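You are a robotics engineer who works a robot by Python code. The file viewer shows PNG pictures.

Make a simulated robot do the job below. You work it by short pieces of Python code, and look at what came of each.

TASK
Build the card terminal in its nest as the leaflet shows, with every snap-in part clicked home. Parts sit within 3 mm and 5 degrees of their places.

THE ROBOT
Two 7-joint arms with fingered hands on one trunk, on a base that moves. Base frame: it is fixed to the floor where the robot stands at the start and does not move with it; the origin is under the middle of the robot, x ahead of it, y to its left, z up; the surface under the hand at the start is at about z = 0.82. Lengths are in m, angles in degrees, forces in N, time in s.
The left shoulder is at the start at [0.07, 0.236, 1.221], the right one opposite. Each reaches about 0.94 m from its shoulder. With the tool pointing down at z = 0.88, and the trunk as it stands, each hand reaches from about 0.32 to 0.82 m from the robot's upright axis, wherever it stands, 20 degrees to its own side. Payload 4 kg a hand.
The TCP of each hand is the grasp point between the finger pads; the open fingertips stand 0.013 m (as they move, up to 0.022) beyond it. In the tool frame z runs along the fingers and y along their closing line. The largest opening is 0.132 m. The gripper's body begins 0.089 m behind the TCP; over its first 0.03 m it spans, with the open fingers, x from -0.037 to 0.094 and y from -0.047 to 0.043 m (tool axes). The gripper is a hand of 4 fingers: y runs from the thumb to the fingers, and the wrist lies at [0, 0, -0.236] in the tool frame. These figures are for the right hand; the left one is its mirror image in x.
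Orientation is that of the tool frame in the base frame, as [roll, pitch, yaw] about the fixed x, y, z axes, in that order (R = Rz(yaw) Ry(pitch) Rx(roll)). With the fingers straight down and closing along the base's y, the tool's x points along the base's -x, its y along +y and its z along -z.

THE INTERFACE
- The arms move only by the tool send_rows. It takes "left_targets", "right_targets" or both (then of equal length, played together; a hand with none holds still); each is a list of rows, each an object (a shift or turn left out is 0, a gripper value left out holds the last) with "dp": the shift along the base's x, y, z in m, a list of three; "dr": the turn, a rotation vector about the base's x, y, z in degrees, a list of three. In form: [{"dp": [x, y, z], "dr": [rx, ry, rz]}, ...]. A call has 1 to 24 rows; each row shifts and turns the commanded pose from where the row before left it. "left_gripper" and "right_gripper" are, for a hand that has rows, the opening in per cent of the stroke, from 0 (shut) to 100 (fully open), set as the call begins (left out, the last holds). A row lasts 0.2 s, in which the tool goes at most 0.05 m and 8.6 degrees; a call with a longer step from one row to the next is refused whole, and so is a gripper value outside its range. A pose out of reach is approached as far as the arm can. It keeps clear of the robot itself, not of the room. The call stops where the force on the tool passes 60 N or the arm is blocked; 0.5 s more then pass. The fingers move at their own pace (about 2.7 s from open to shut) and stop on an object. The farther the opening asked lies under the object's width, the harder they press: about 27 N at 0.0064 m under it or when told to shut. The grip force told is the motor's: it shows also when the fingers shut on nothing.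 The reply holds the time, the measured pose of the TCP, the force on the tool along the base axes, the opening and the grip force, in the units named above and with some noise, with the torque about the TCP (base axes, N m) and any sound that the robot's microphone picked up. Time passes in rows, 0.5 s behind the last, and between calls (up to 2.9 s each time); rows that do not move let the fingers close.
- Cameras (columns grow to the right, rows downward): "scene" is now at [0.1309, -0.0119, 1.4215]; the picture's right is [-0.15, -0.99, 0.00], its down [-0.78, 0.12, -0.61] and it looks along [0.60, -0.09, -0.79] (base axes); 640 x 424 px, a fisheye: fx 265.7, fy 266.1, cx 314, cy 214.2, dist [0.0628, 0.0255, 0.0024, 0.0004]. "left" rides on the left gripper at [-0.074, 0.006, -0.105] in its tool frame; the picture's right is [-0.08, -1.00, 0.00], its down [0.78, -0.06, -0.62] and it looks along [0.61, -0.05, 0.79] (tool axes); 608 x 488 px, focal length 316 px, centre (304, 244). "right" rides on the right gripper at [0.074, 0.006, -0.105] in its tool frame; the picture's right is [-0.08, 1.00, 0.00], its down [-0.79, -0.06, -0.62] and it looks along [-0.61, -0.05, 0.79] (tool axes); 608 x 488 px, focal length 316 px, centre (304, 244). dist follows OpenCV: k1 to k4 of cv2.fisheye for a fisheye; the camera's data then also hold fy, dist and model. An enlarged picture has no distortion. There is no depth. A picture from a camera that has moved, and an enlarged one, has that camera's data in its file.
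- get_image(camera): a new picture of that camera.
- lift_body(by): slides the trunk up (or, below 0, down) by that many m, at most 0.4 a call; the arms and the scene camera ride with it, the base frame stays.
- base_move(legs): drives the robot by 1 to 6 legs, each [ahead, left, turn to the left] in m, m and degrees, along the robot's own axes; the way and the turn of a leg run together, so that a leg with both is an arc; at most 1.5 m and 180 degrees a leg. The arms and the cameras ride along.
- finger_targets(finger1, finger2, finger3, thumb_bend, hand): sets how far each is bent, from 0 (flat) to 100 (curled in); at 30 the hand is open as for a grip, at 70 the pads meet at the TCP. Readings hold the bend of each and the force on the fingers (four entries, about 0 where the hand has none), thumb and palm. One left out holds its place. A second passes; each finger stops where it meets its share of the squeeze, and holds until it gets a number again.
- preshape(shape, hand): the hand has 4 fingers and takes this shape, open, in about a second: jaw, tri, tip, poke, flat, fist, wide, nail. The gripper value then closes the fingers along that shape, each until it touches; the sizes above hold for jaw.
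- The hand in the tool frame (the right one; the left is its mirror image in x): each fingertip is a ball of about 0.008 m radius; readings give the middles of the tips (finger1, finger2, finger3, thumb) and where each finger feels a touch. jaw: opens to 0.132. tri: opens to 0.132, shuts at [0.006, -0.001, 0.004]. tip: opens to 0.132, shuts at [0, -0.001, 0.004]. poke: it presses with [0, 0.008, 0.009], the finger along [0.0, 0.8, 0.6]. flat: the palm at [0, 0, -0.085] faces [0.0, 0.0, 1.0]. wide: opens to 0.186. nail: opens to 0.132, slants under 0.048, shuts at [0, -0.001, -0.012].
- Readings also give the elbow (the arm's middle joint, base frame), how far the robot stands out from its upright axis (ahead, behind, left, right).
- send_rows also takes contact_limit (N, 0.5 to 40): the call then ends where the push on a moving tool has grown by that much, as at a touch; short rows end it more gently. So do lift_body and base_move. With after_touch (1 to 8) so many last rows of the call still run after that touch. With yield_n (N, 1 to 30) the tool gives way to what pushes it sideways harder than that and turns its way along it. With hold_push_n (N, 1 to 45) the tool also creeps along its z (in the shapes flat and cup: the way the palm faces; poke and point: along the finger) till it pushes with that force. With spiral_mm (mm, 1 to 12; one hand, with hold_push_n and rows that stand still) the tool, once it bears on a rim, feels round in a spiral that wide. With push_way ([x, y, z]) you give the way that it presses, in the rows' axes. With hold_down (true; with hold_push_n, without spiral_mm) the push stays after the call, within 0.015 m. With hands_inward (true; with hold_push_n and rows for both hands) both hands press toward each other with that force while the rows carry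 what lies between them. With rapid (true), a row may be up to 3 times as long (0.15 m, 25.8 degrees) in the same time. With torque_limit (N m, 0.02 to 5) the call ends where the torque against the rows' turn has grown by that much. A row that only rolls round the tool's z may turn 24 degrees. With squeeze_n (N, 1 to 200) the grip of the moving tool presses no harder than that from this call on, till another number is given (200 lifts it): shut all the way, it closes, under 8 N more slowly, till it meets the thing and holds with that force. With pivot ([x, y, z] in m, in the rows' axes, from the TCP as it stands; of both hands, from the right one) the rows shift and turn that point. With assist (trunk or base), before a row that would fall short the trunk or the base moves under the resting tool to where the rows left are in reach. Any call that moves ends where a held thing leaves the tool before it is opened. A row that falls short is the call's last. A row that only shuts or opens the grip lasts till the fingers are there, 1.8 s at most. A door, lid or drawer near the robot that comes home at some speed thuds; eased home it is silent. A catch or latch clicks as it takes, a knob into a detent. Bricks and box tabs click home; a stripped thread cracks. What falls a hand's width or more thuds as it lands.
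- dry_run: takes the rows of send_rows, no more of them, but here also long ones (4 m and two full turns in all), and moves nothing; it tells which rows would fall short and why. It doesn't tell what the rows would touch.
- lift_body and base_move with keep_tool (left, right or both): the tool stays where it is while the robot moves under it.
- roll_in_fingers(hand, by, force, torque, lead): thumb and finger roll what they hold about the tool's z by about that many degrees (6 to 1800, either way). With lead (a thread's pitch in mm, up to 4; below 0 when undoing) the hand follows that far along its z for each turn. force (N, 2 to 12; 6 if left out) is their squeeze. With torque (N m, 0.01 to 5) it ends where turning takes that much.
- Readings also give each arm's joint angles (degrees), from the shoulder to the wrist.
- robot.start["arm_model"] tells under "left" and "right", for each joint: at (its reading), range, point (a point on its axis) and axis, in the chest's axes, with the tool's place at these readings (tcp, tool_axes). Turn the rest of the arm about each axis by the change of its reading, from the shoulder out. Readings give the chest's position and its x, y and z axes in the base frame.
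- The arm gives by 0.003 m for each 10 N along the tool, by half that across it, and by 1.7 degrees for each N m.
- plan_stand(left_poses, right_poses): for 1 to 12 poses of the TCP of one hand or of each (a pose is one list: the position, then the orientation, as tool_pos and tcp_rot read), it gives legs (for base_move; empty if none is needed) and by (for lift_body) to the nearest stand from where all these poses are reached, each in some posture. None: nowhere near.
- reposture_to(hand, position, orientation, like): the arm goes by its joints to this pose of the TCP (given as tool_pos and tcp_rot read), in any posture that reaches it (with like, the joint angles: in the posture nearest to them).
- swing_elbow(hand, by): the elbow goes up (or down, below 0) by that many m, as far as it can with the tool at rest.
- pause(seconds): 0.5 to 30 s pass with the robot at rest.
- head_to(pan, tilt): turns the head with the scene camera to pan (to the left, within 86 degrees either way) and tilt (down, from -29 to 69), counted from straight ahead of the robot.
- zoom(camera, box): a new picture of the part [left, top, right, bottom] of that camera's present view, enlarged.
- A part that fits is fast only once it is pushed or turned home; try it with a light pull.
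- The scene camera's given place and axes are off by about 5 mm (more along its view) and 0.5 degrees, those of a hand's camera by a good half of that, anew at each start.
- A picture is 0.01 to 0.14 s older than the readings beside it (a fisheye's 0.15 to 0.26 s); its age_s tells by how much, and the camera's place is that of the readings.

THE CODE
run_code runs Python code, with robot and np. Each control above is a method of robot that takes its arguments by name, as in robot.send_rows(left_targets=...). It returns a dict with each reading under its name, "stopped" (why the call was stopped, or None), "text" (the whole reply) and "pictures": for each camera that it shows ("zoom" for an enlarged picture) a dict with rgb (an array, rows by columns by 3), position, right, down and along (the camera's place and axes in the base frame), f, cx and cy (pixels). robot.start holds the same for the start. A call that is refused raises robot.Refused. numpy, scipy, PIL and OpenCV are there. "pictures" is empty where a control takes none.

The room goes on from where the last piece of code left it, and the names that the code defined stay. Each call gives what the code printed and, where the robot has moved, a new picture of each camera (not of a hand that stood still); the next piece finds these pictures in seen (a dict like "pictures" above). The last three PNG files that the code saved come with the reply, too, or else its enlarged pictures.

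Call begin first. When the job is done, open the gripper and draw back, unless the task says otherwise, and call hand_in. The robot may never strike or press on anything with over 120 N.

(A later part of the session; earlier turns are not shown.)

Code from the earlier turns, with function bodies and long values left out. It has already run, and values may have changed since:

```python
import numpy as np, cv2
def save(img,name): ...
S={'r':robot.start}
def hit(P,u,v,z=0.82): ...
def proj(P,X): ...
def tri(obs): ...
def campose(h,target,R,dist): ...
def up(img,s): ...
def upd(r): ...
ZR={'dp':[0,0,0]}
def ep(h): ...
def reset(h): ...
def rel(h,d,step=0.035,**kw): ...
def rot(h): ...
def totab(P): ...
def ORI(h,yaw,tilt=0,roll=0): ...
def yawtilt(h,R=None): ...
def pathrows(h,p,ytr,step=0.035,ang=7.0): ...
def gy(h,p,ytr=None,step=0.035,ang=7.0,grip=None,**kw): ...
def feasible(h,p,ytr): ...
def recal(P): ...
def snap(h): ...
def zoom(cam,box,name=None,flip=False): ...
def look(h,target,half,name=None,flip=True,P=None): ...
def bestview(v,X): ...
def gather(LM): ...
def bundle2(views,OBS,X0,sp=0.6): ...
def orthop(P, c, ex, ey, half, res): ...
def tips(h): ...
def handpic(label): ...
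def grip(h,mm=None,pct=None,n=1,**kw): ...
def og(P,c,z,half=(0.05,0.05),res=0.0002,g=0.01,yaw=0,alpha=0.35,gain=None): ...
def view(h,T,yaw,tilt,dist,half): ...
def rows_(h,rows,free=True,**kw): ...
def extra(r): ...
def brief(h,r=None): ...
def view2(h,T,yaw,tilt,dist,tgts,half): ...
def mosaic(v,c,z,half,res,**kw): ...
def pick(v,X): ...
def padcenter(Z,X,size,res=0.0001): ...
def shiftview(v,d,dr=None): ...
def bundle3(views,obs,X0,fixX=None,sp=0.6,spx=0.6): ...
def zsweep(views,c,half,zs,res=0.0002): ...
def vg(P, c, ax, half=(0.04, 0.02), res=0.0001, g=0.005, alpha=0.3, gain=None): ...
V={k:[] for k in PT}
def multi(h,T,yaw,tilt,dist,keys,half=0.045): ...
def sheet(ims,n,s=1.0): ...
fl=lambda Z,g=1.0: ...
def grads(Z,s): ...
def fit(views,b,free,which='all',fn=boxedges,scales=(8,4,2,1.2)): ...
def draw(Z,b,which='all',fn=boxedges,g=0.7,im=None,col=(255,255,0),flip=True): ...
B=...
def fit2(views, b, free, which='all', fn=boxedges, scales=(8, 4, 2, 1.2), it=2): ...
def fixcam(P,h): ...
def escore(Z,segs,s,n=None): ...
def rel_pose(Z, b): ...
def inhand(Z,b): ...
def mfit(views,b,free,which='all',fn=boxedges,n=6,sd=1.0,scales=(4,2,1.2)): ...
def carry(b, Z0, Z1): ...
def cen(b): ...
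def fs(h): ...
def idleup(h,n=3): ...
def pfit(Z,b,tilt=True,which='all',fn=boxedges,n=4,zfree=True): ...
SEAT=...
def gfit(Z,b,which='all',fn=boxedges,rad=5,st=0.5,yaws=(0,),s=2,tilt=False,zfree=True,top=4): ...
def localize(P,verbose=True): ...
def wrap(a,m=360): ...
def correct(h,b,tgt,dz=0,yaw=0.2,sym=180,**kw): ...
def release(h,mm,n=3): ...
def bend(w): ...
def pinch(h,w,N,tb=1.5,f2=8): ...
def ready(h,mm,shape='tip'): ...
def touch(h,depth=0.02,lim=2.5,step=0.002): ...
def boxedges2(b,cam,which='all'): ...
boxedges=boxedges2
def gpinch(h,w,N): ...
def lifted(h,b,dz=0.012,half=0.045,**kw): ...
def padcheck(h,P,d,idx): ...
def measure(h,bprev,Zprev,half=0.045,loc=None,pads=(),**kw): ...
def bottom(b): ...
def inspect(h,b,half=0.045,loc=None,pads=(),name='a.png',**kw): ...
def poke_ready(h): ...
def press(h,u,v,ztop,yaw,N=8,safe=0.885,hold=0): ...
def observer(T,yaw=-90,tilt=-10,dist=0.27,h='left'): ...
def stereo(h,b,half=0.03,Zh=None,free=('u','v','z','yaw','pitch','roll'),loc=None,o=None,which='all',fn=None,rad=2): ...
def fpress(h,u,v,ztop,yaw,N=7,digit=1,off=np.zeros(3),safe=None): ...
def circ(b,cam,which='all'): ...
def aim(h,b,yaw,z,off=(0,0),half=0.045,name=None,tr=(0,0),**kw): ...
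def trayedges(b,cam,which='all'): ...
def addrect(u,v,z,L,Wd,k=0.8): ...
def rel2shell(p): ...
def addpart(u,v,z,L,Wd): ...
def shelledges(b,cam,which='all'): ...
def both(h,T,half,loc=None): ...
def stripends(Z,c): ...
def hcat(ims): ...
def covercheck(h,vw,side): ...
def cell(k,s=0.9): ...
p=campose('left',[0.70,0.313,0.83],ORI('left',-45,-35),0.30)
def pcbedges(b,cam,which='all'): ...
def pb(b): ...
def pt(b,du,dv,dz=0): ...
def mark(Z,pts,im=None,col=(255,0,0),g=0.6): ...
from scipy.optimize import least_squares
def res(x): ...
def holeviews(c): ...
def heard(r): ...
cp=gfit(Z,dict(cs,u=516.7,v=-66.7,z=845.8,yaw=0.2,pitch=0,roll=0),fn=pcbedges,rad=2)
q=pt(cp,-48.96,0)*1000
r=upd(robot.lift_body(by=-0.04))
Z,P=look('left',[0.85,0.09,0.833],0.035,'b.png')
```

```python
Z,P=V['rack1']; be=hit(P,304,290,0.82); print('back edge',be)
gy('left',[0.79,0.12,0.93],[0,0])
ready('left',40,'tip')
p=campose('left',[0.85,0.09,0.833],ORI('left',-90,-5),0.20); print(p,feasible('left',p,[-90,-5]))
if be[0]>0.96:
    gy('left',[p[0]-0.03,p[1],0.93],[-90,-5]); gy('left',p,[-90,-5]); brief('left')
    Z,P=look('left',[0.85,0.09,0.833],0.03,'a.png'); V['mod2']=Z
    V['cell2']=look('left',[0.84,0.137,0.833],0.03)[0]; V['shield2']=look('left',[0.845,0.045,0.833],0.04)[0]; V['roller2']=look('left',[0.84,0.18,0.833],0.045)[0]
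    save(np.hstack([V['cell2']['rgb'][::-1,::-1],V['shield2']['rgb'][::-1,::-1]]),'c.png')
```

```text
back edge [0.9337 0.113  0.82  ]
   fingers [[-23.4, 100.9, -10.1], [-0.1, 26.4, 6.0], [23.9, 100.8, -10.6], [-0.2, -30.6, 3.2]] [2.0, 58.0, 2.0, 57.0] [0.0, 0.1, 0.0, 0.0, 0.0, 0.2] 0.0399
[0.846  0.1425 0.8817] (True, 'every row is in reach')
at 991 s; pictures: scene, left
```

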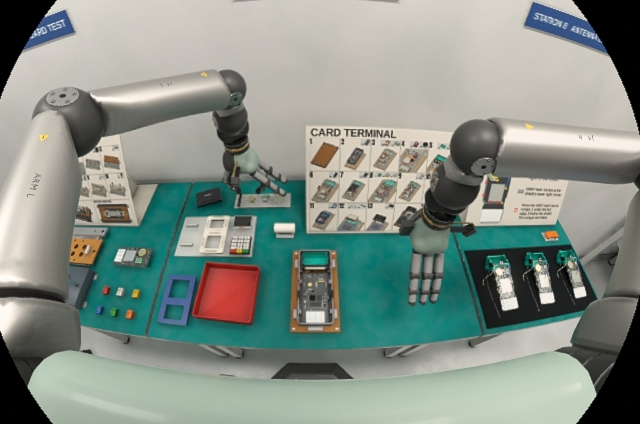

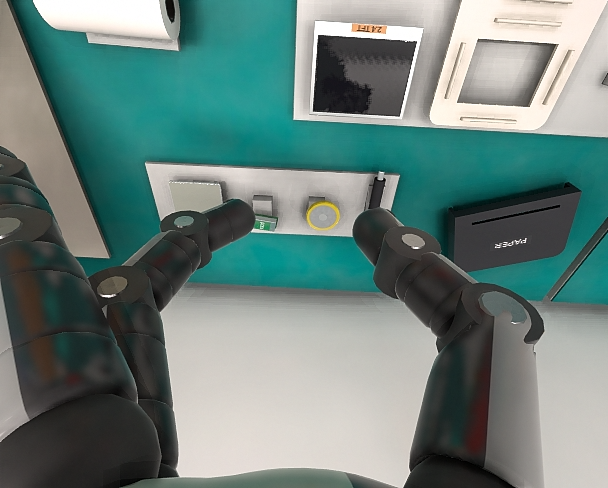

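```python
grip('left',30,n=2)
gy('left',[0.80,0.1425,0.92],[-90,-5]); gy('left',[0.828,0.15,0.885],[-90,-8],step=0.02); brief('left')
Z,P=look('left',[0.85,0.09,0.833],0.03,'a.png'); V['mod2']=Z
V['cell2']=look('left',[0.84,0.137,0.833],0.03)[0]; V['shield2']=look('left',[0.845,0.045,0.833],0.04)[0]; V['roller2']=look('left',[0.84,0.18,0.833],0.045)[0]
save(np.hstack([V['cell2']['rgb'][::-1,::-1],V['shield2']['rgb'][::-1,::-1]]),'c.png')
```

```text
left t 997.1 p [828.3 150.8 884.8] ep [828.1 150.2 884.9] yt [-89.9  -8.    0. ] F [0.8 0.8 0. ] T [ 0.03 -0.    0.01] w 0.0298 gf 0.1
at 997 s; pictures: scene, left, a.png, c.png
```

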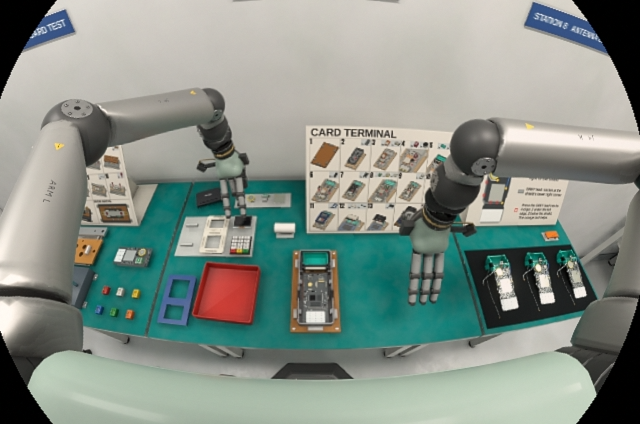

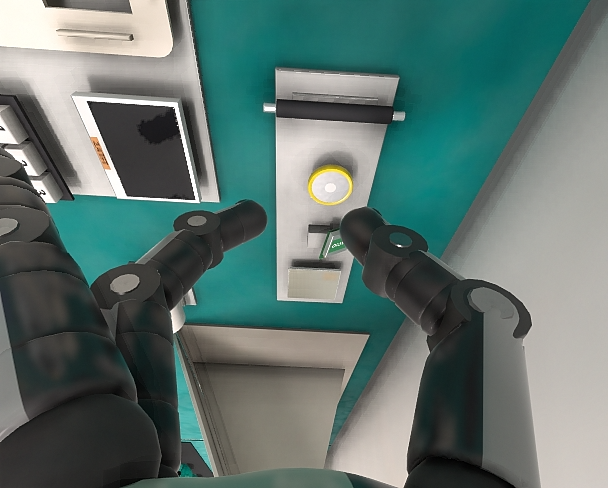

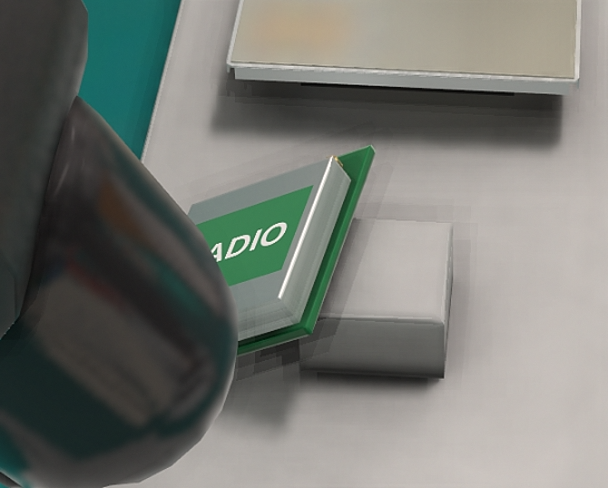

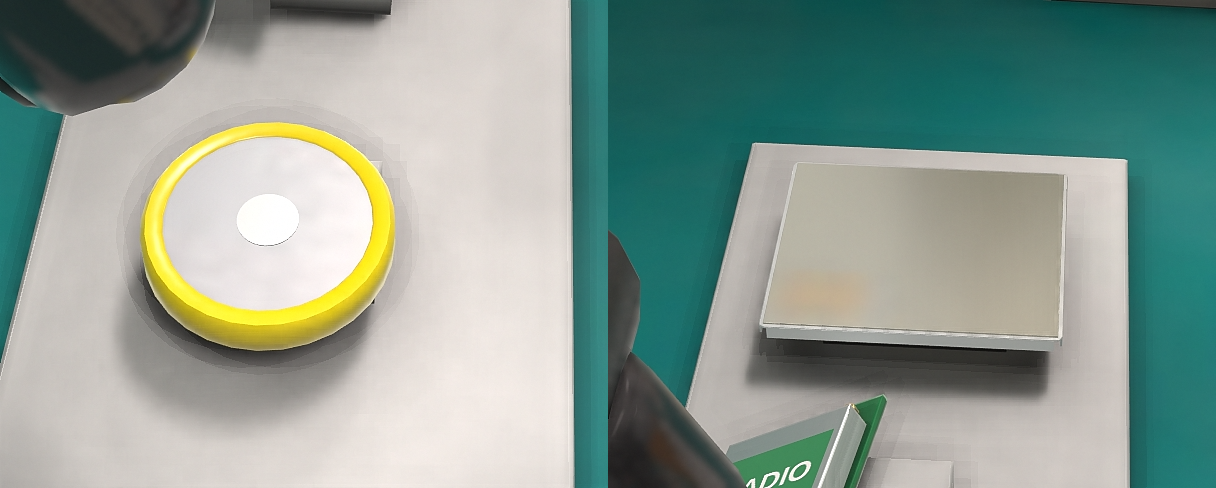

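```python
gy('left',[0.846,0.135,0.878],[-90,-8],step=0.02); brief('left')
Z,P=look('left',[0.852,0.09,0.833],0.03); V['mod3']=Z
save(np.hstack([V['mod1']['rgb'][::-1,::-1],Z['rgb'][::-1,::-1]]),'a.png')
```

```text
left t 998.4 p [845.2 135.  877.8] ep [845.8 135.  878. ] yt [-89.9  -8.    0. ] F [-1.1 -0.2 -0.5] T [-0.03 -0.    0.01] w 0.0298 gf 0.0 
at 998 s; pictures: scene, left, a.png
```

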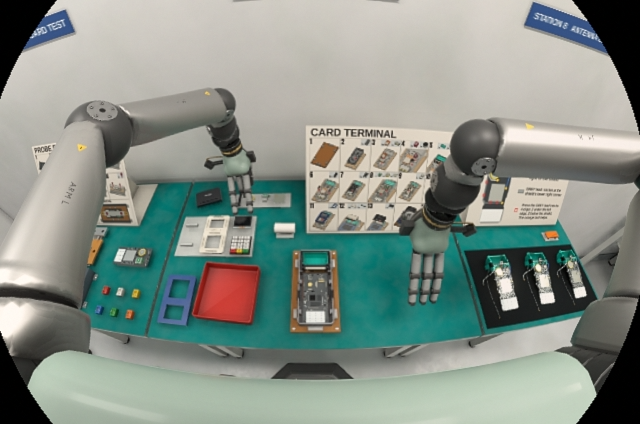

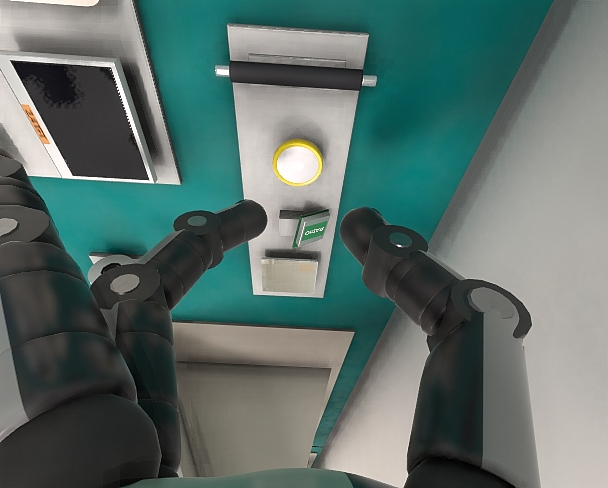

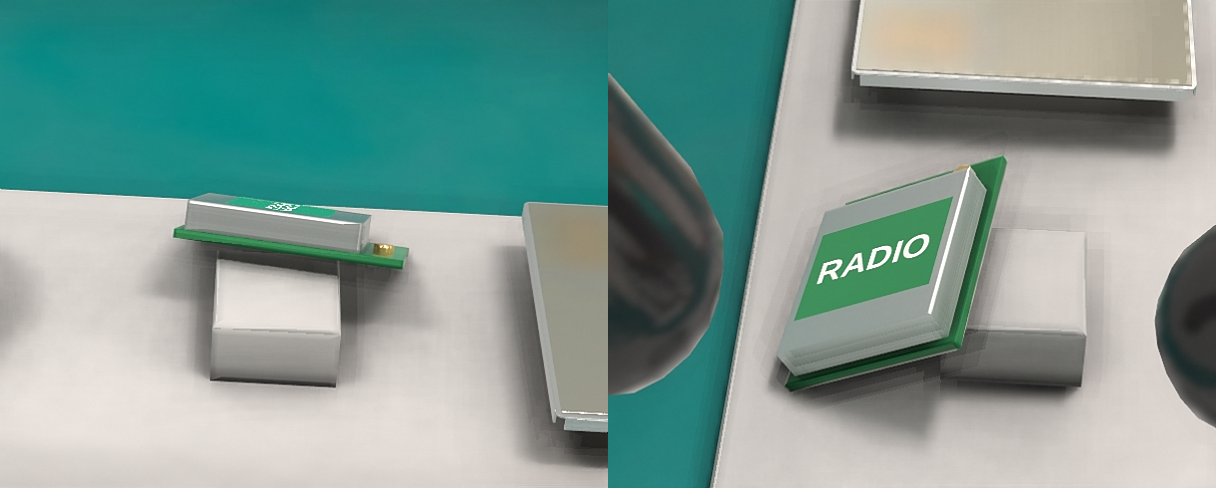

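```python
def F(x,y): return (607-x,487-y)
A,C=V['mod1'],V['mod3']
for n,a,c_ in (('nl',(174,229),(342,338)),('nr',(404,260),(396,156)),('stand top',(213,327),(478,334)),('stand bot',(211,379),(474,386)),('can nl',(188,200),(321,318)),('can nr',(361,222),(362,170))):
    X,e=tri([(A,*F(*a)),(C,*F(*c_))]); print(n,(X*1000).round(1),e)
def modedges(b,cam,which='all'):
    out=list(boxedges(dict(b,rects=[]),cam,which))
    c=pt(b,b.get('cu',-1.5),0,b.get('ch',2.6))*1000
    return out+list(boxedges(dict(b,u=c[0],v=c[1],z=c[2],L=b.get('cL',20),W=b.get('cW',18),H=b.get('ch',2.6),rects=[]),cam,'top'))
obs=[(A,(-1,1),(174,229)),(A,(1,-1),None),(C,(-1,1),(342,338))]
obs=[(A,(-1,-1),(174,229)),(A,(1,-1),(404,260)),(C,(-1,-1),(342,338)),(C,(1,-1),(396,156)),(C,(1,1),(237,203)),(C,(-1,1),(178,382))]
def res(x):
    b=dict(zip(('u','v','z','yaw','pitch','roll','L','W'),x)); return np.concatenate([proj(Z,pt(b,s[0]*b['L']/2,s[1]*b['W']/2))-F(*p) for Z,s,p in obs])
s=least_squares(res,[855,90,829,-95,0,-30,26,20]); print(s.x.round(2),s.fun.round(1))
m=dict(zip(('u','v','z','yaw','pitch','roll','L','W'),s.x),H=1.0,cu=-1.5,ch=2.6,cL=20,cW=18)
m=fit([A,C],m,['cu','ch','cL','cW'],'all',modedges,scales=(4,2)); print(pb(m))
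save(np.hstack([draw(Z,m,'all',modedges) for Z in (A,C)]),'a.png')
```

```text
nl [846.9 104.6 835.8] [[1.2, -1.3], [0.9, 2.0]]
nr [843.5  79.  835.7] [[3.7, -4.2], [2.3, 5.6]]
stand top [834.3  99.4 832.1] [[2.8, -2.7], [1.9, 4.0]]
stand bot [834.2  99.4 824.5] [[3.6, -3.4], [2.5, 5.1]]
can nl [849.2 103.5 837.8] [[4.2, -4.3], [3.0, 6.8]]
can nr [846.7  84.  838.2] [[3.7, -4.1], [2.3, 5.7]]
[853.36  90.83 830.26 -96.96   0.39 -33.64  25.75  19.7 ] [ 1.3 -1.8  4.1 -4.3 -0.6  2.1  3.5  4.7 -1.7  0.4  1.6 -0.5]
{'u': 853.36, 'v': 90.83, 'z': 830.26, 'yaw': -96.96, 'pitch': 0.39, 'roll': -33.64, 'cu': -2.98, 'ch': 3.23, 'cL': 22.61, 'cW': 16.34, 'score': 20.65}
at 998 s; pictures: a.png
```

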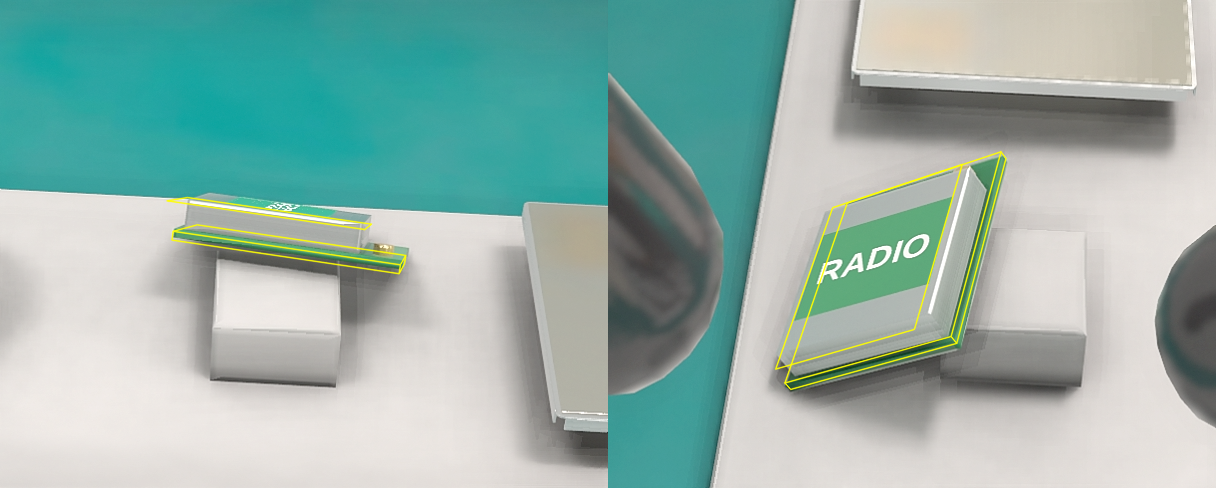

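```python
B['mod']=dict(m,cu=-1.9,ch=2.6,cL=20,cW=17.6)
V['shield3']=look('left',[0.845,0.045,0.833],0.032)[0]; V['cell3']=look('left',[0.843,0.137,0.835],0.022)[0]
save(np.hstack([V['shield1']['rgb'][::-1,::-1],V['shield3']['rgb'][::-1,::-1]]),'a.png')
gy('left',[0.80,0.10,0.91],[-45,0]); gy('left',[0.80,0.047,0.862],[0,-20],step=0.02)
V['shield4']=look('left',[0.843,0.045,0.833],0.032)[0]; save(up(V['shield4']['rgb'][::-1,::-1],1.7),'b.png')
```

```text
at 1002 s; pictures: scene, left, a.png, b.png
```

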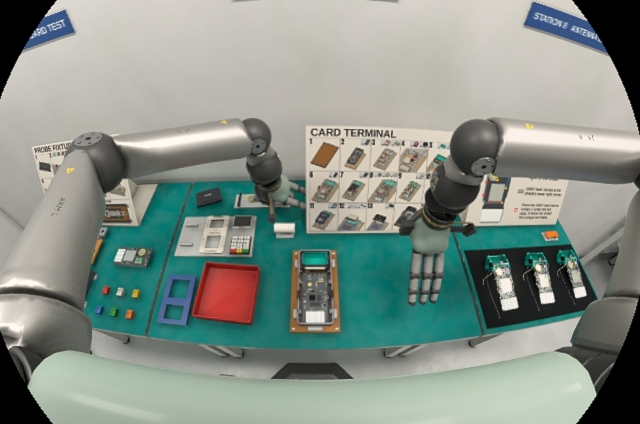

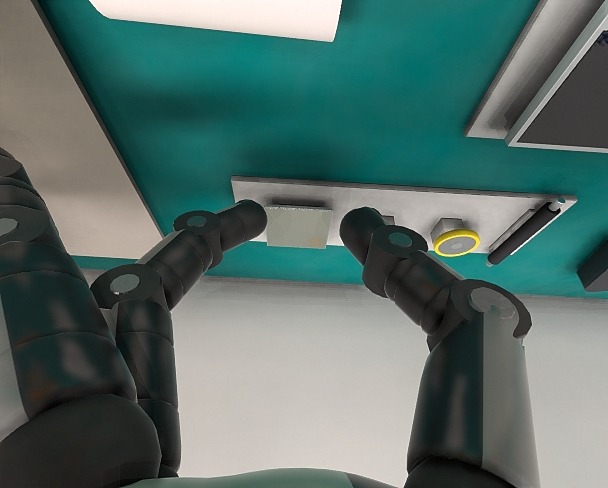

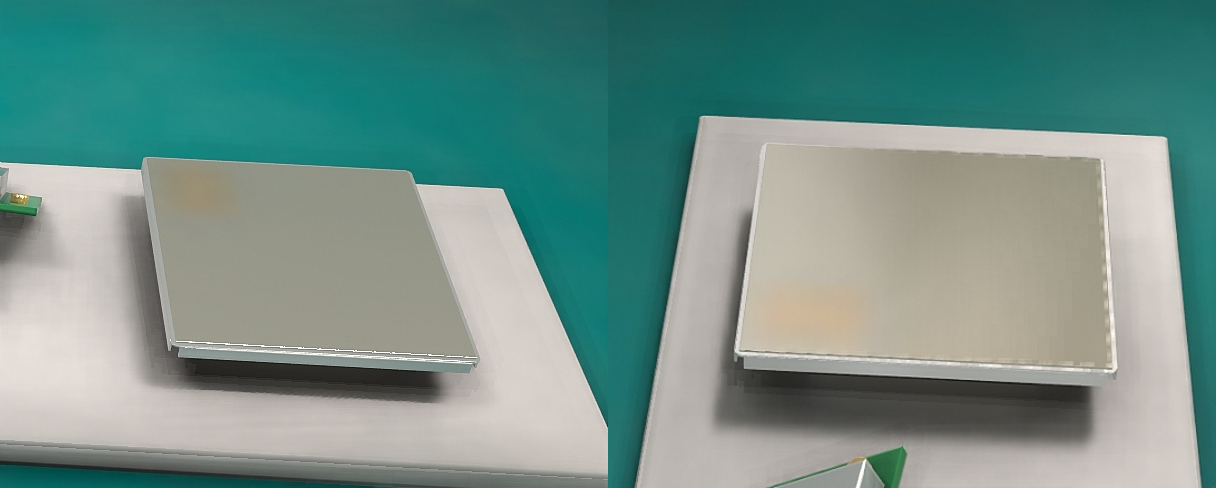

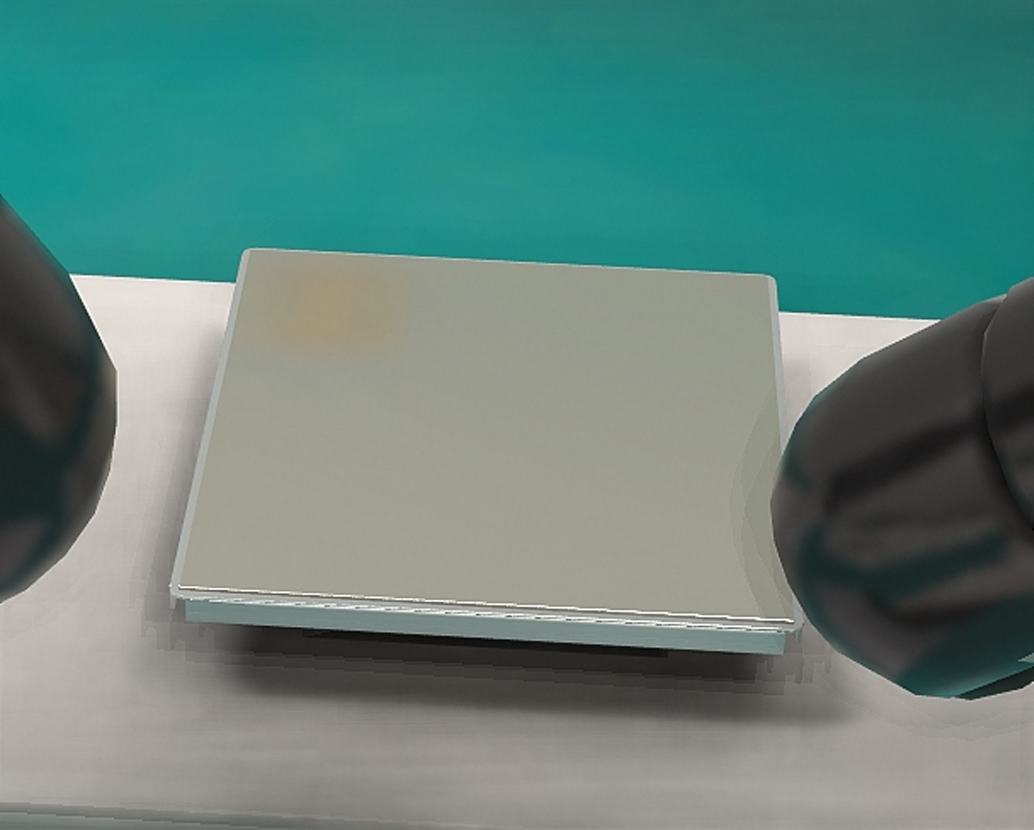

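```python
A,C,D=V['shield1'],V['shield3'],V['shield4']
cs_={'fl':((143,158),(127,354),(243,249)),'fr':((412,171),(154,143),(776,275)),'nl':((170,345),(509,372),(171,590)),'nr':((479,359),(497,158),(800,624))}
X={}
for n,(a,c_,d_) in cs_.items():
    X[n],e=tri([(A,*F(*a)),(C,*F(*c_)),(D,*F(d_[0]/1.7,d_[1]/1.7))]); print(n,(X[n]*1000).round(1),e)
c=np.mean(list(X.values()),0)*1000
sh=dict(u=c[0],v=c[1],z=c[2],yaw=0,L=np.linalg.norm(X['fl']-X['nl'])*1000,W=np.linalg.norm(X['fl']-X['fr'])*1000,H=0.6)
sh=fit([A,C,D],sh,['u','v','z','yaw','L','W'],'top',boxedges,scales=(3,1.5)); print(pb(sh),sh['L'],sh['W'])
for Zv in (A,C,D):
    t=fit([Zv],sh,['u','v','yaw','L','W'],'top',boxedges,scales=(2,1.2)); print(pb(t),round(t['L'],2),round(t['W'],2))
save(np.hstack([draw(Z,sh,'top',boxedges) for Z in (C,D)]),'a.png')
un=pt(sh,-sh['L']/2+1,0,0); save(vg(D,[un[0],un[1],0.832],(0,-1),(0.024,0.007),0.00005,g=0.001,alpha=0.15),'b.png')
```

```text
fl [860.9  64.1 832.3] [[2.4, -2.9], [0.9, 2.9], [-1.0, 1.5]]
fr [862.   28.1 832.3] [[3.0, -3.1], [0.8, 3.4], [-1.3, 1.1]]
nl [823.3  63.2 832.5] [[0.9, -2.4], [1.8, 3.1], [1.3, 0.1]]
nr [824.1  27.7 832.8] [[2.5, -4.1], [1.5, 4.0], [0.1, 1.2]]
{'u': 842.76, 'v': 45.83, 'z': 832.16, 'yaw': 1.56, 'score': 21.07} 37.43885415235122 36.047668475735904
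{'u': 843.48, 'v': 45.52, 'z': 832.16, 'yaw': 1.35, 'score': 27.76} 38.58 36.54
{'u': 842.72, 'v': 46.01, 'z': 832.16, 'yaw': 1.6, 'score': 25.49} 37.46 35.88
{'u': 842.85, 'v': 45.83, 'z': 832.16, 'yaw': 1.42, 'score': 21.32} 37.66 35.9
at 1002 s; pictures: a.png, b.png
```

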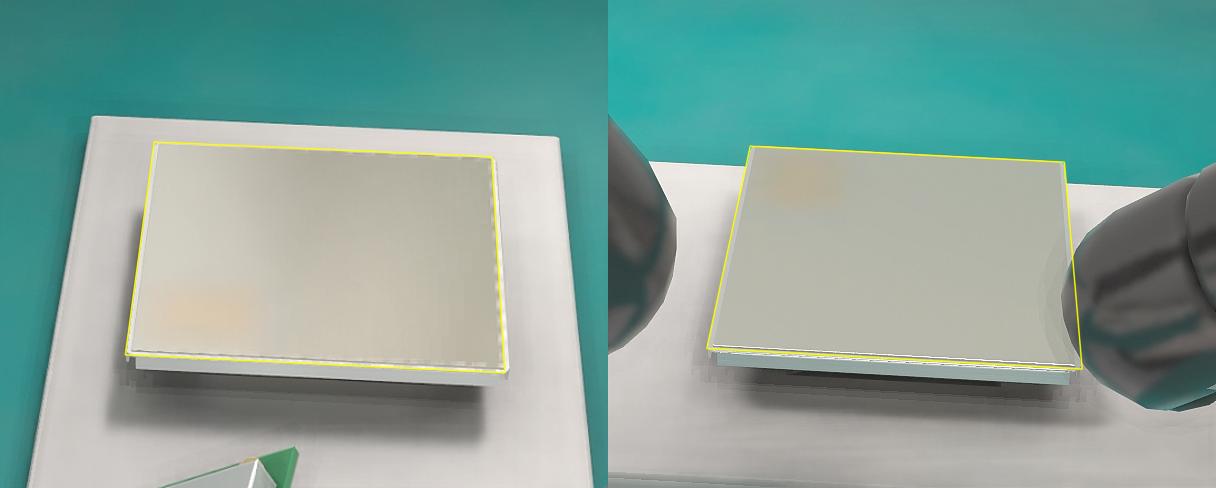

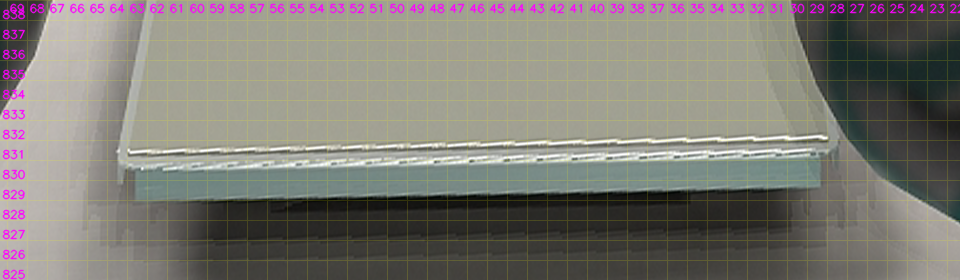

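```python
B['shield']=dict(sh,L=37.8,W=36.0)
gy('left',[0.76,0.08,0.93],[0,0]); gy('left',[0.70,0.08,0.95],[-90,0])
ready('left',40,'nail')
upd(robot.finger_targets(hand='left',finger1=11,finger3=11)); fs('left'); print(S['r']['left_shape'])
upd(robot.finger_targets(hand='left',finger2=66,thumb_bend=50)); fs('left')
upd(robot.pause(seconds=1)); fs('left')
upd(robot.finger_targets(hand='left',finger2=61,thumb_bend=42)); fs('left')
grip('left',40,n=1); fs('left')
grip('left',30,n=1); fs('left')
Zr,Pr=look('right',[0.68,0.08,0.97],0.09,name='b.png')
```

```text
fingers [[-23.0, 101.8, -12.3], [0.1, 26.6, -10.3], [23.2, 99.9, -10.3], [0.0, -30.6, -11.8]] [1.0, 62.0, 3.0, 43.0] [0.0, 0.0, 0.0, 0.0, 0.0, 0.0] 0.0393
   fingers [[-22.9, 94.1, -4.2], [-0.2, 28.2, -11.6], [22.7, 94.1, -4.8], [0.2, -30.3, -12.2]] [11.0, 62.0, 8.0, 44.0] [0.1, 0.1, 0.0, 0.0, 0.1, 0.0] 0.1111
fingers
   fingers [[-22.9, 94.1, -4.2], [-0.1, 21.6, -7.0], [23.0, 89.1, -2.2], [-0.3, -29.4, -7.0]] [11.0, 66.0, 14.0, 49.0] [0.1, 0.0, 0.0, 0.1, 0.1, 0.0] 0.1094
   fingers [[-22.9, 94.1, -4.2], [-0.3, 15.7, -2.9], [23.2, 92.8, -5.0], [-0.2, -30.1, -6.2]] [11.0, 68.0, 11.0, 49.0] [0.0, 0.1, 0.1, 0.0, 0.1, 0.1] 0.1106
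   fingers [[-22.9, 94.1, -4.2], [-0.2, 15.9, 0.1], [23.2, 94.0, -5.3], [-0.1, -47.9, 1.6]] [11.0, 67.0, 11.0, 50.0] [0.0, 0.1, 0.0, 0.0, 0.1, 0.0] 0.1285
   fingers [[-23.1, 100.8, -11.7], [0.2, 27.1, -9.6], [23.5, 102.3, -11.4], [1.1, -28.4, -11.6]] [2.0, 62.0, 1.0, 42.0] [0.1, 0.0, 0.0, 0.0, 0.1, 0.0] 0.0469
   fingers [[-23.5, 102.8, -12.3], [-0.2, 21.5, -11.1], [23.4, 98.6, -8.9], [0.2, -24.9, -13.1]] [1.0, 66.0, 3.0, 50.0] [0.1, 0.1, 0.0, 0.1, 0.0, 0.1] 0.0297
at 1018 s; pictures: scene, left, b.png
```

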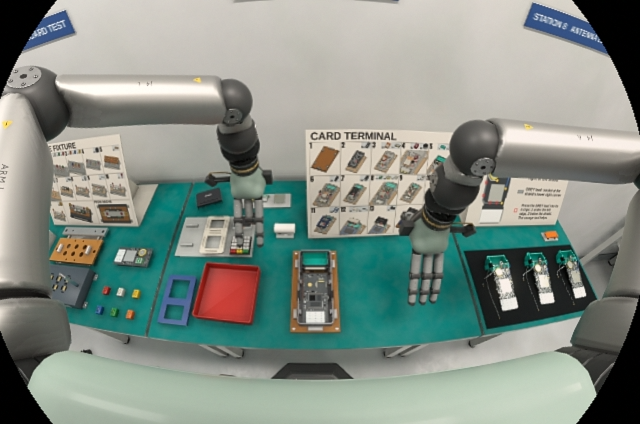

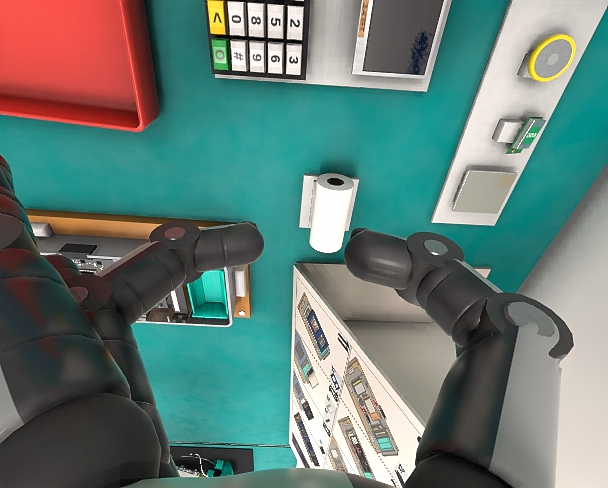

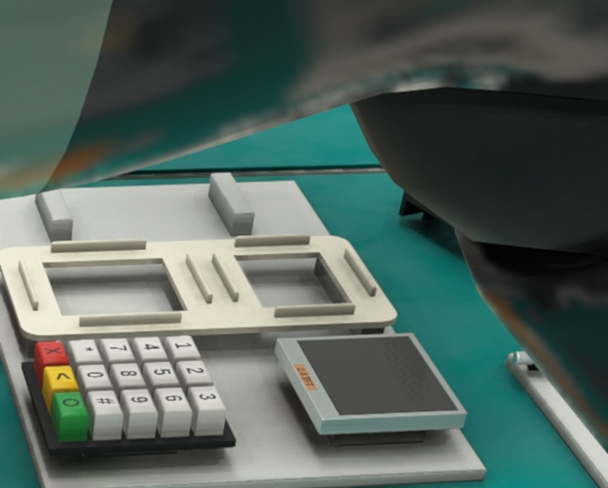

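```python
P=snap('left'); Z,_=look('left',[0.7246,0.02,0.8375],0.05,P=P)
save(og(Z,[0.7246,0.025],0.8375,(0.03,0.045),0.00012,g=0.005,alpha=0.2),'b.png')
ready('left',44,'tip')
def wtips(h):
    R=ORI(h,*yawtilt(h)); return np.array([(ep(h)+R@t)*1000 for t in tips(h)]).round(1)
gy('left',[0.80,0.047,0.93],[-88.5,0,-3]); gy('left',[0.8425,0.0458,0.862],[-88.5,0,-3],step=0.02); brief('left'); print(wtips('left'))
Z,P=look('left',cen(B['shield']),0.045); c=gfit(Z,B['shield'],which='top',zfree=False,rad=3); print(pb(c),rel_pose(Z,c).round(1))
save(np.hstack([draw(Z,c,'top'),cv2.resize(og(Z,[0.843,0.046],0.824,(0.04,0.04),0.00016,g=0.005,alpha=0.2),(488,488))]),'a.png')
```

```text
fingers [[-22.7, 101.1, -11.3], [0.1, 29.1, 5.1], [23.1, 101.6, -11.4], [-0.7, -31.7, 2.8]] [2.0, 57.0, 2.0, 56.0] [0.0, 0.0, 0.0, 0.0, 0.1, 0.0] 0.0443
left t 1025.1 p [842.9  44.1 862.8] ep [842.6  45.3 862.2] yt [-88.5   0.   -3. ] F [ 0.1 -0.1 -0.7] T [-0.01 -0.01 -0.01] w 0.0443 gf 0.1 
[[741.7  65.4 878.8]
 [813.3  44.4 858.7]
 [742.4  19.6 878.9]
 [874.1  46.8 857.8]]
{'u': 842.45, 'v': 45.54, 'z': 832.16, 'yaw': 1.5, 'score': 29.88} [ -0.2   0.9 -30.2]
at 1025 s; pictures: scene, left, b.png, a.png
```

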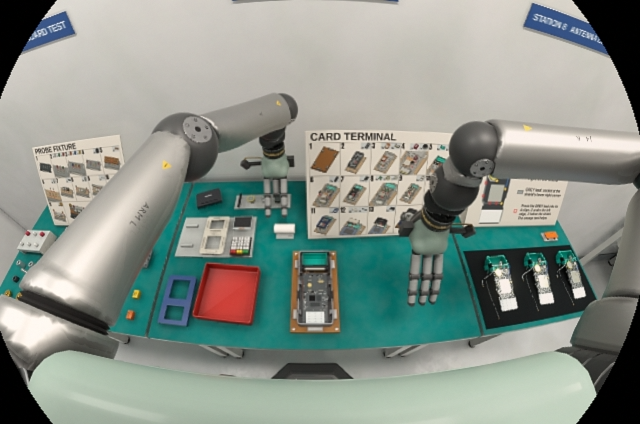

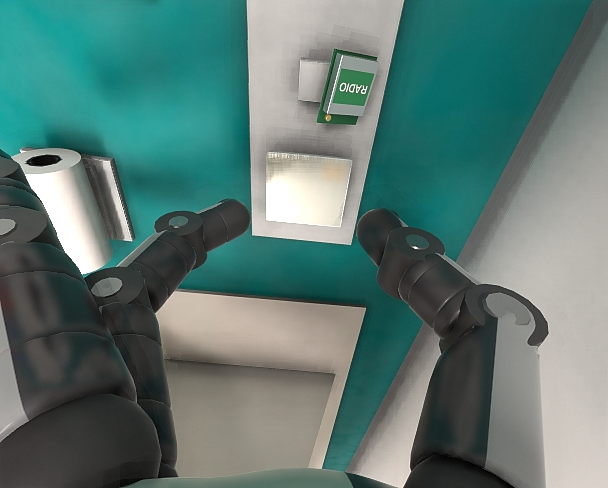

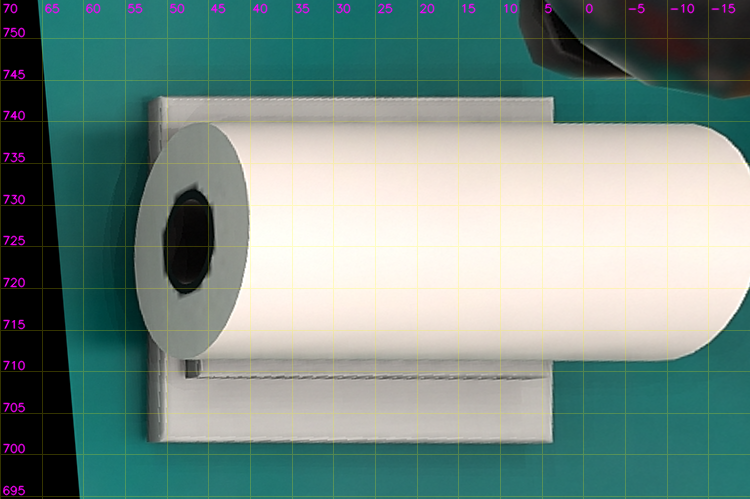

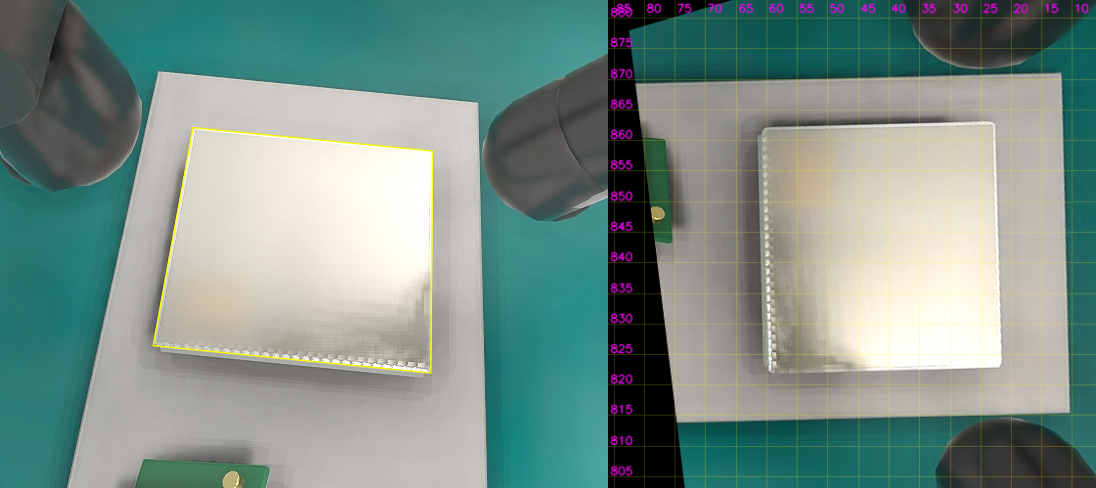

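```python
grip('left',41.5,n=3); fs('left')
upd(robot.finger_targets(hand='left',finger1=13,finger3=13)); upd(robot.pause(seconds=0.6)); fs('left')
gy('left',[ep('left')[0]-0.0005,ep('left')[1]+0.0008,0.846],[-88.5,0,-1.2],step=0.006); print(wtips('left'))
Z,P=look('left',cen(c),0.045); c=gfit(Z,c,which='top',zfree=False,rad=2); d=rel_pose(Z,c); print(pb(c),d.round(1))
t=tips('left'); mid=((t[1,1]-0.0078)+(t[3,1]+0.0095))/2; print('mid y',mid)
r=rel('left',[d[0]/1000+mid,d[1]/1000,-0.003],step=0.003)
r=touch('left',0.007,1.5,step=0.001); print(heard(r)); print(wtips('left'))
Z0,P=look('left',cen(c),0.04); c0=gfit(Z0,c,which='top',zfree=False,rad=2); print(pb(c0),inhand(Z0,c0).round(1))
save(up(draw(Z0,c0,'top'),1.5),'a.png')
```

```text
   fingers [[-23.4, 102.5, -12.4], [-0.2, 28.2, 4.5], [23.3, 101.8, -10.8], [0.1, -30.6, 3.0]] [1.0, 58.0, 2.0, 57.0] [0.0, 0.1, 0.0, 0.1, 0.0, 0.0] 0.0419
   fingers [[-23.0, 91.5, -4.0], [-0.2, 28.2, 4.5], [22.9, 91.9, -3.9], [0.1, -30.6, 3.0]] [13.0, 58.0, 12.0, 57.0] [0.0, 0.1, 0.1, 0.0, 0.1, 0.0] 0.1098
[[750.2  66.9 852.1]
 [813.7  45.4 842.3]
 [750.7  21.  852.2]
 [872.5  46.3 842.4]]
{'u': 842.86, 'v': 45.09, 'z': 832.16, 'yaw': 1.55, 'score': 24.22} [  1.5  -0.5 -14.2]
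mid y -0.0003499999999999996
left t 1031.8 p [842.3  44.7 836.6] ep [842.7  45.5 836.4] yt [-88.6  -0.2  -1.4] F [-0.1 -0.4  1.2] T [ 0.01 -0.01  0.01] w 0.1098 gf 0.2 
['left_touch: [-, -, -, [0.0003, -0.0278, 0.0119]]']
[[750.8  66.3 842.6]
 [814.4  45.  832.6]
 [751.5  20.4 842.6]
 [873.2  46.1 832.7]]
{'u': 842.42, 'v': 45.78, 'z': 832.16, 'yaw': 1.5, 'score': 25.59} [-1.   0.   4.2]
at 1032 s; pictures: scene, left, a.png
```

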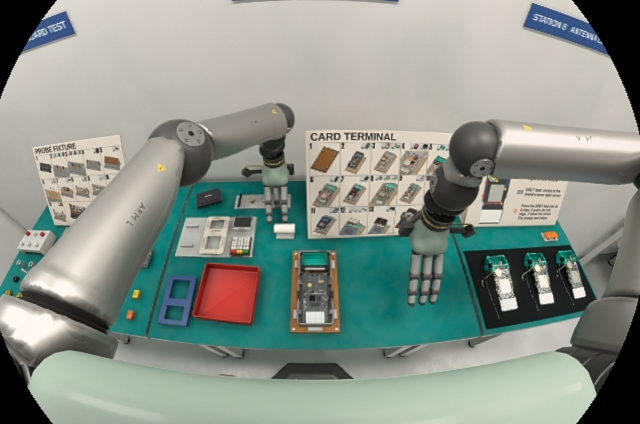

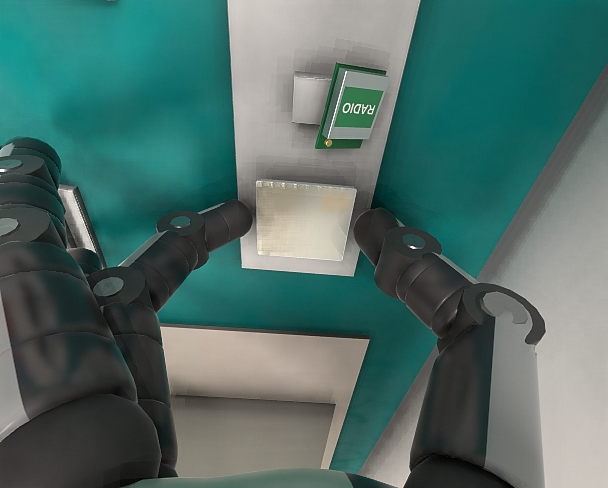

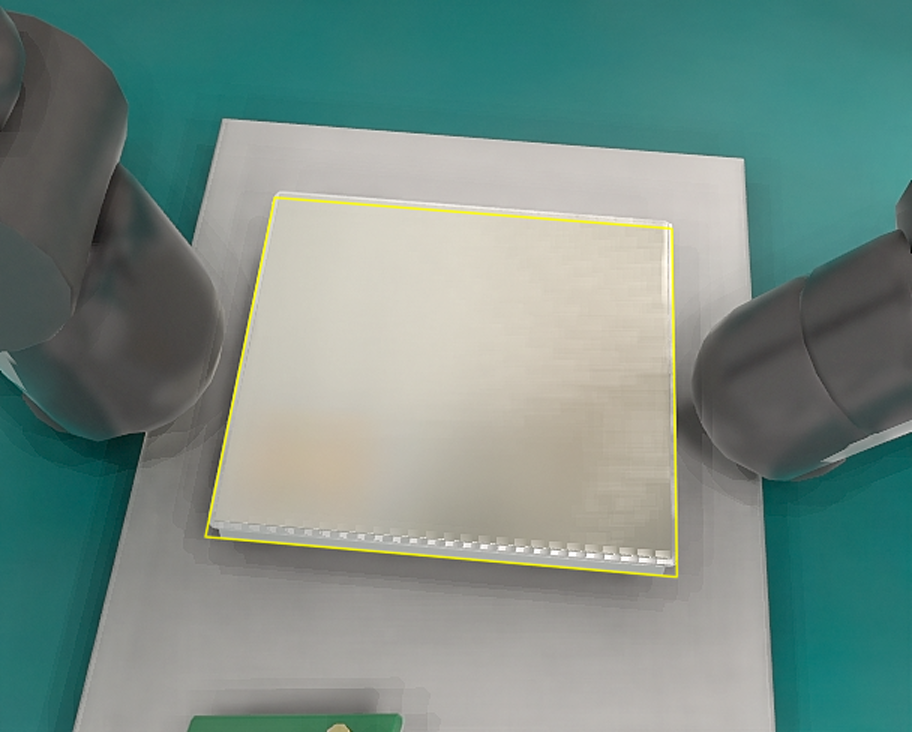

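```python
def pinch2(h,w,N,tb=1.5,f2=8,idle=None):
    rows_(h,[ZR],squeeze_n=N*3); kw={} if idle is None else dict(finger1=idle,finger3=idle)
    r=upd(robot.finger_targets(hand=h,finger2=min(100,bend(w)+f2),thumb_bend=bend(w)+tb,**kw)); r=upd(robot.pause(seconds=0.6)); fs(h); print(heard(r)); return r
rel('left',[0,0,0.0016],step=0.002); print(wtips('left'))
pinch2('left',37.8,5)
rel('left',[0,0,0.005],step=0.0025); fs('left'); print(heard(S['r']))
Z1,P=look('left',cen(c0)+[0,0,0.005],0.04); c1=gfit(Z1,dict(c0,z=c0['z']+5),which='top',rad=2,tilt=True); print(pb(c1),inhand(Z1,c1).round(1))
save(up(draw(Z1,c1,'top'),1.5),'a.png')
```

```text
[[750.8  66.6 844. ]
 [814.4  45.2 834.1]
 [751.4  20.7 844.1]
 [873.7  46.8 834.4]]
   fingers [[-23.0, 91.5, -4.0], [0.3, 25.2, 7.8], [22.9, 91.9, -3.9], [-0.5, -26.1, 2.2]] [13.0, 58.0, 12.0, 58.0] [0.0, 4.3, 0.0, 0.0, 1.1, 0.1] 0.1053
['left_touch: [-, [-0.0013, 0.0235, 0.0137], -, [0.0003, -0.0195, 0.0068]]']
   fingers [[-23.0, 91.5, -4.0], [-0.4, 20.6, 7.1], [22.9, 91.9, -3.9], [0.3, -27.1, 3.6]] [13.0, 62.0, 12.0, 59.0] [0.1, 0.0, 0.0, 0.0, 0.0, 0.0] 0.1058
[]
{'u': 844.42, 'v': 45.26, 'z': 834.37, 'yaw': -1.91, 'score': 13.66, 'pitch': 12.62, 'roll': -2.07} [ 0.5 -1.3  8.7]
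at 1036 s; pictures: scene, left, a.png
```

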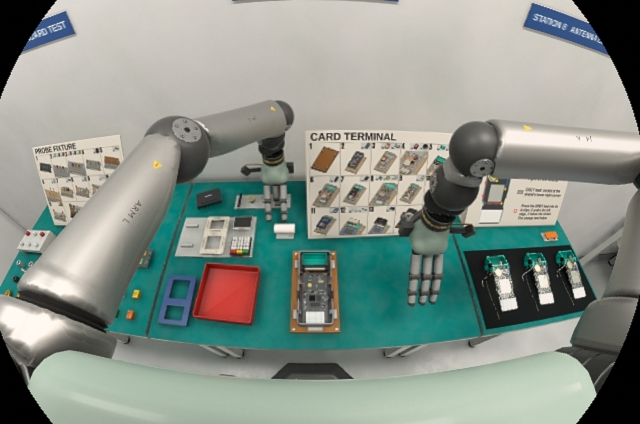

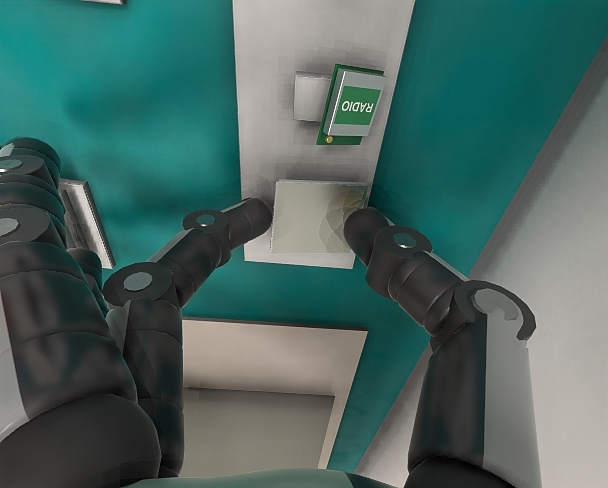

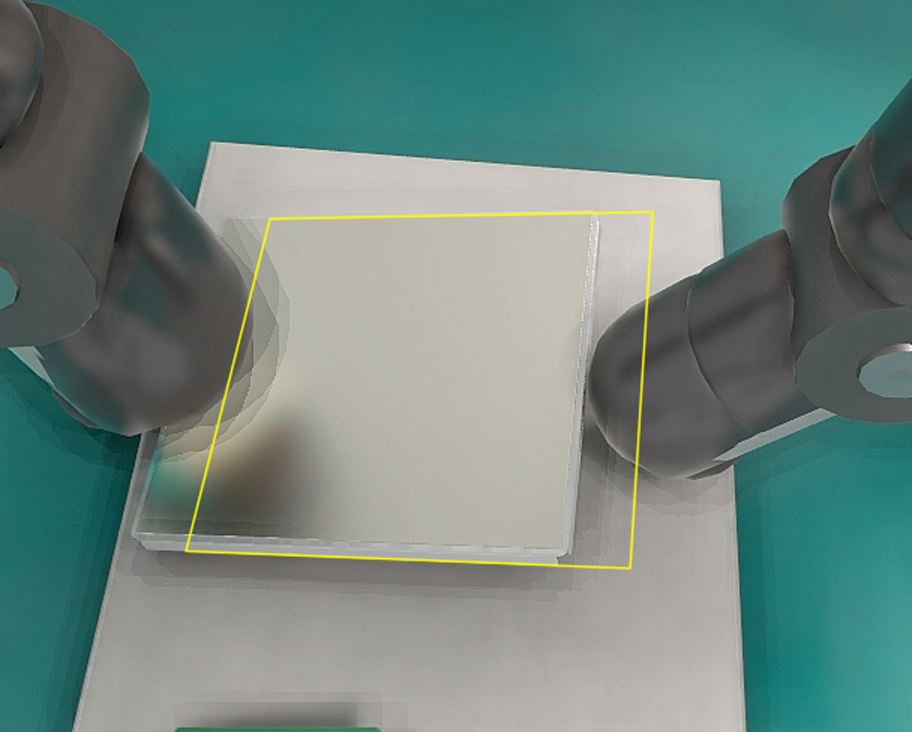

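```python
rel('left',[0,0,0.012],step=0.004); rel('left',[0,0.0,0.012],step=0.012)
upd(robot.preshape(shape='tip',hand='left')); grip('left',60,n=3); fs('left')
gy('left',[0.84,0.075,0.875],[-90,-5,0],step=0.02)
A,P=look('left',[0.848,0.046,0.831],0.035)
gy('left',[0.80,0.07,0.90],[-45,-5]); gy('left',[0.80,0.05,0.87],[0,-15],step=0.02)
C,P=look('left',[0.848,0.046,0.831],0.035)
save(np.hstack([A['rgb'][::-1,::-1],C['rgb'][::-1,::-1]]),'a.png')
```

```text
fingers [[-22.6, 99.8, -10.1], [0.3, 37.7, 5.6], [22.7, 98.0, -8.3], [-0.2, -40.8, 4.1]] [3.0, 52.0, 5.0, 51.0] [0.1, 0.0, 0.0, 0.0, 0.0, 0.0] 0.0607
at 1046 s; pictures: scene, left, a.png
```

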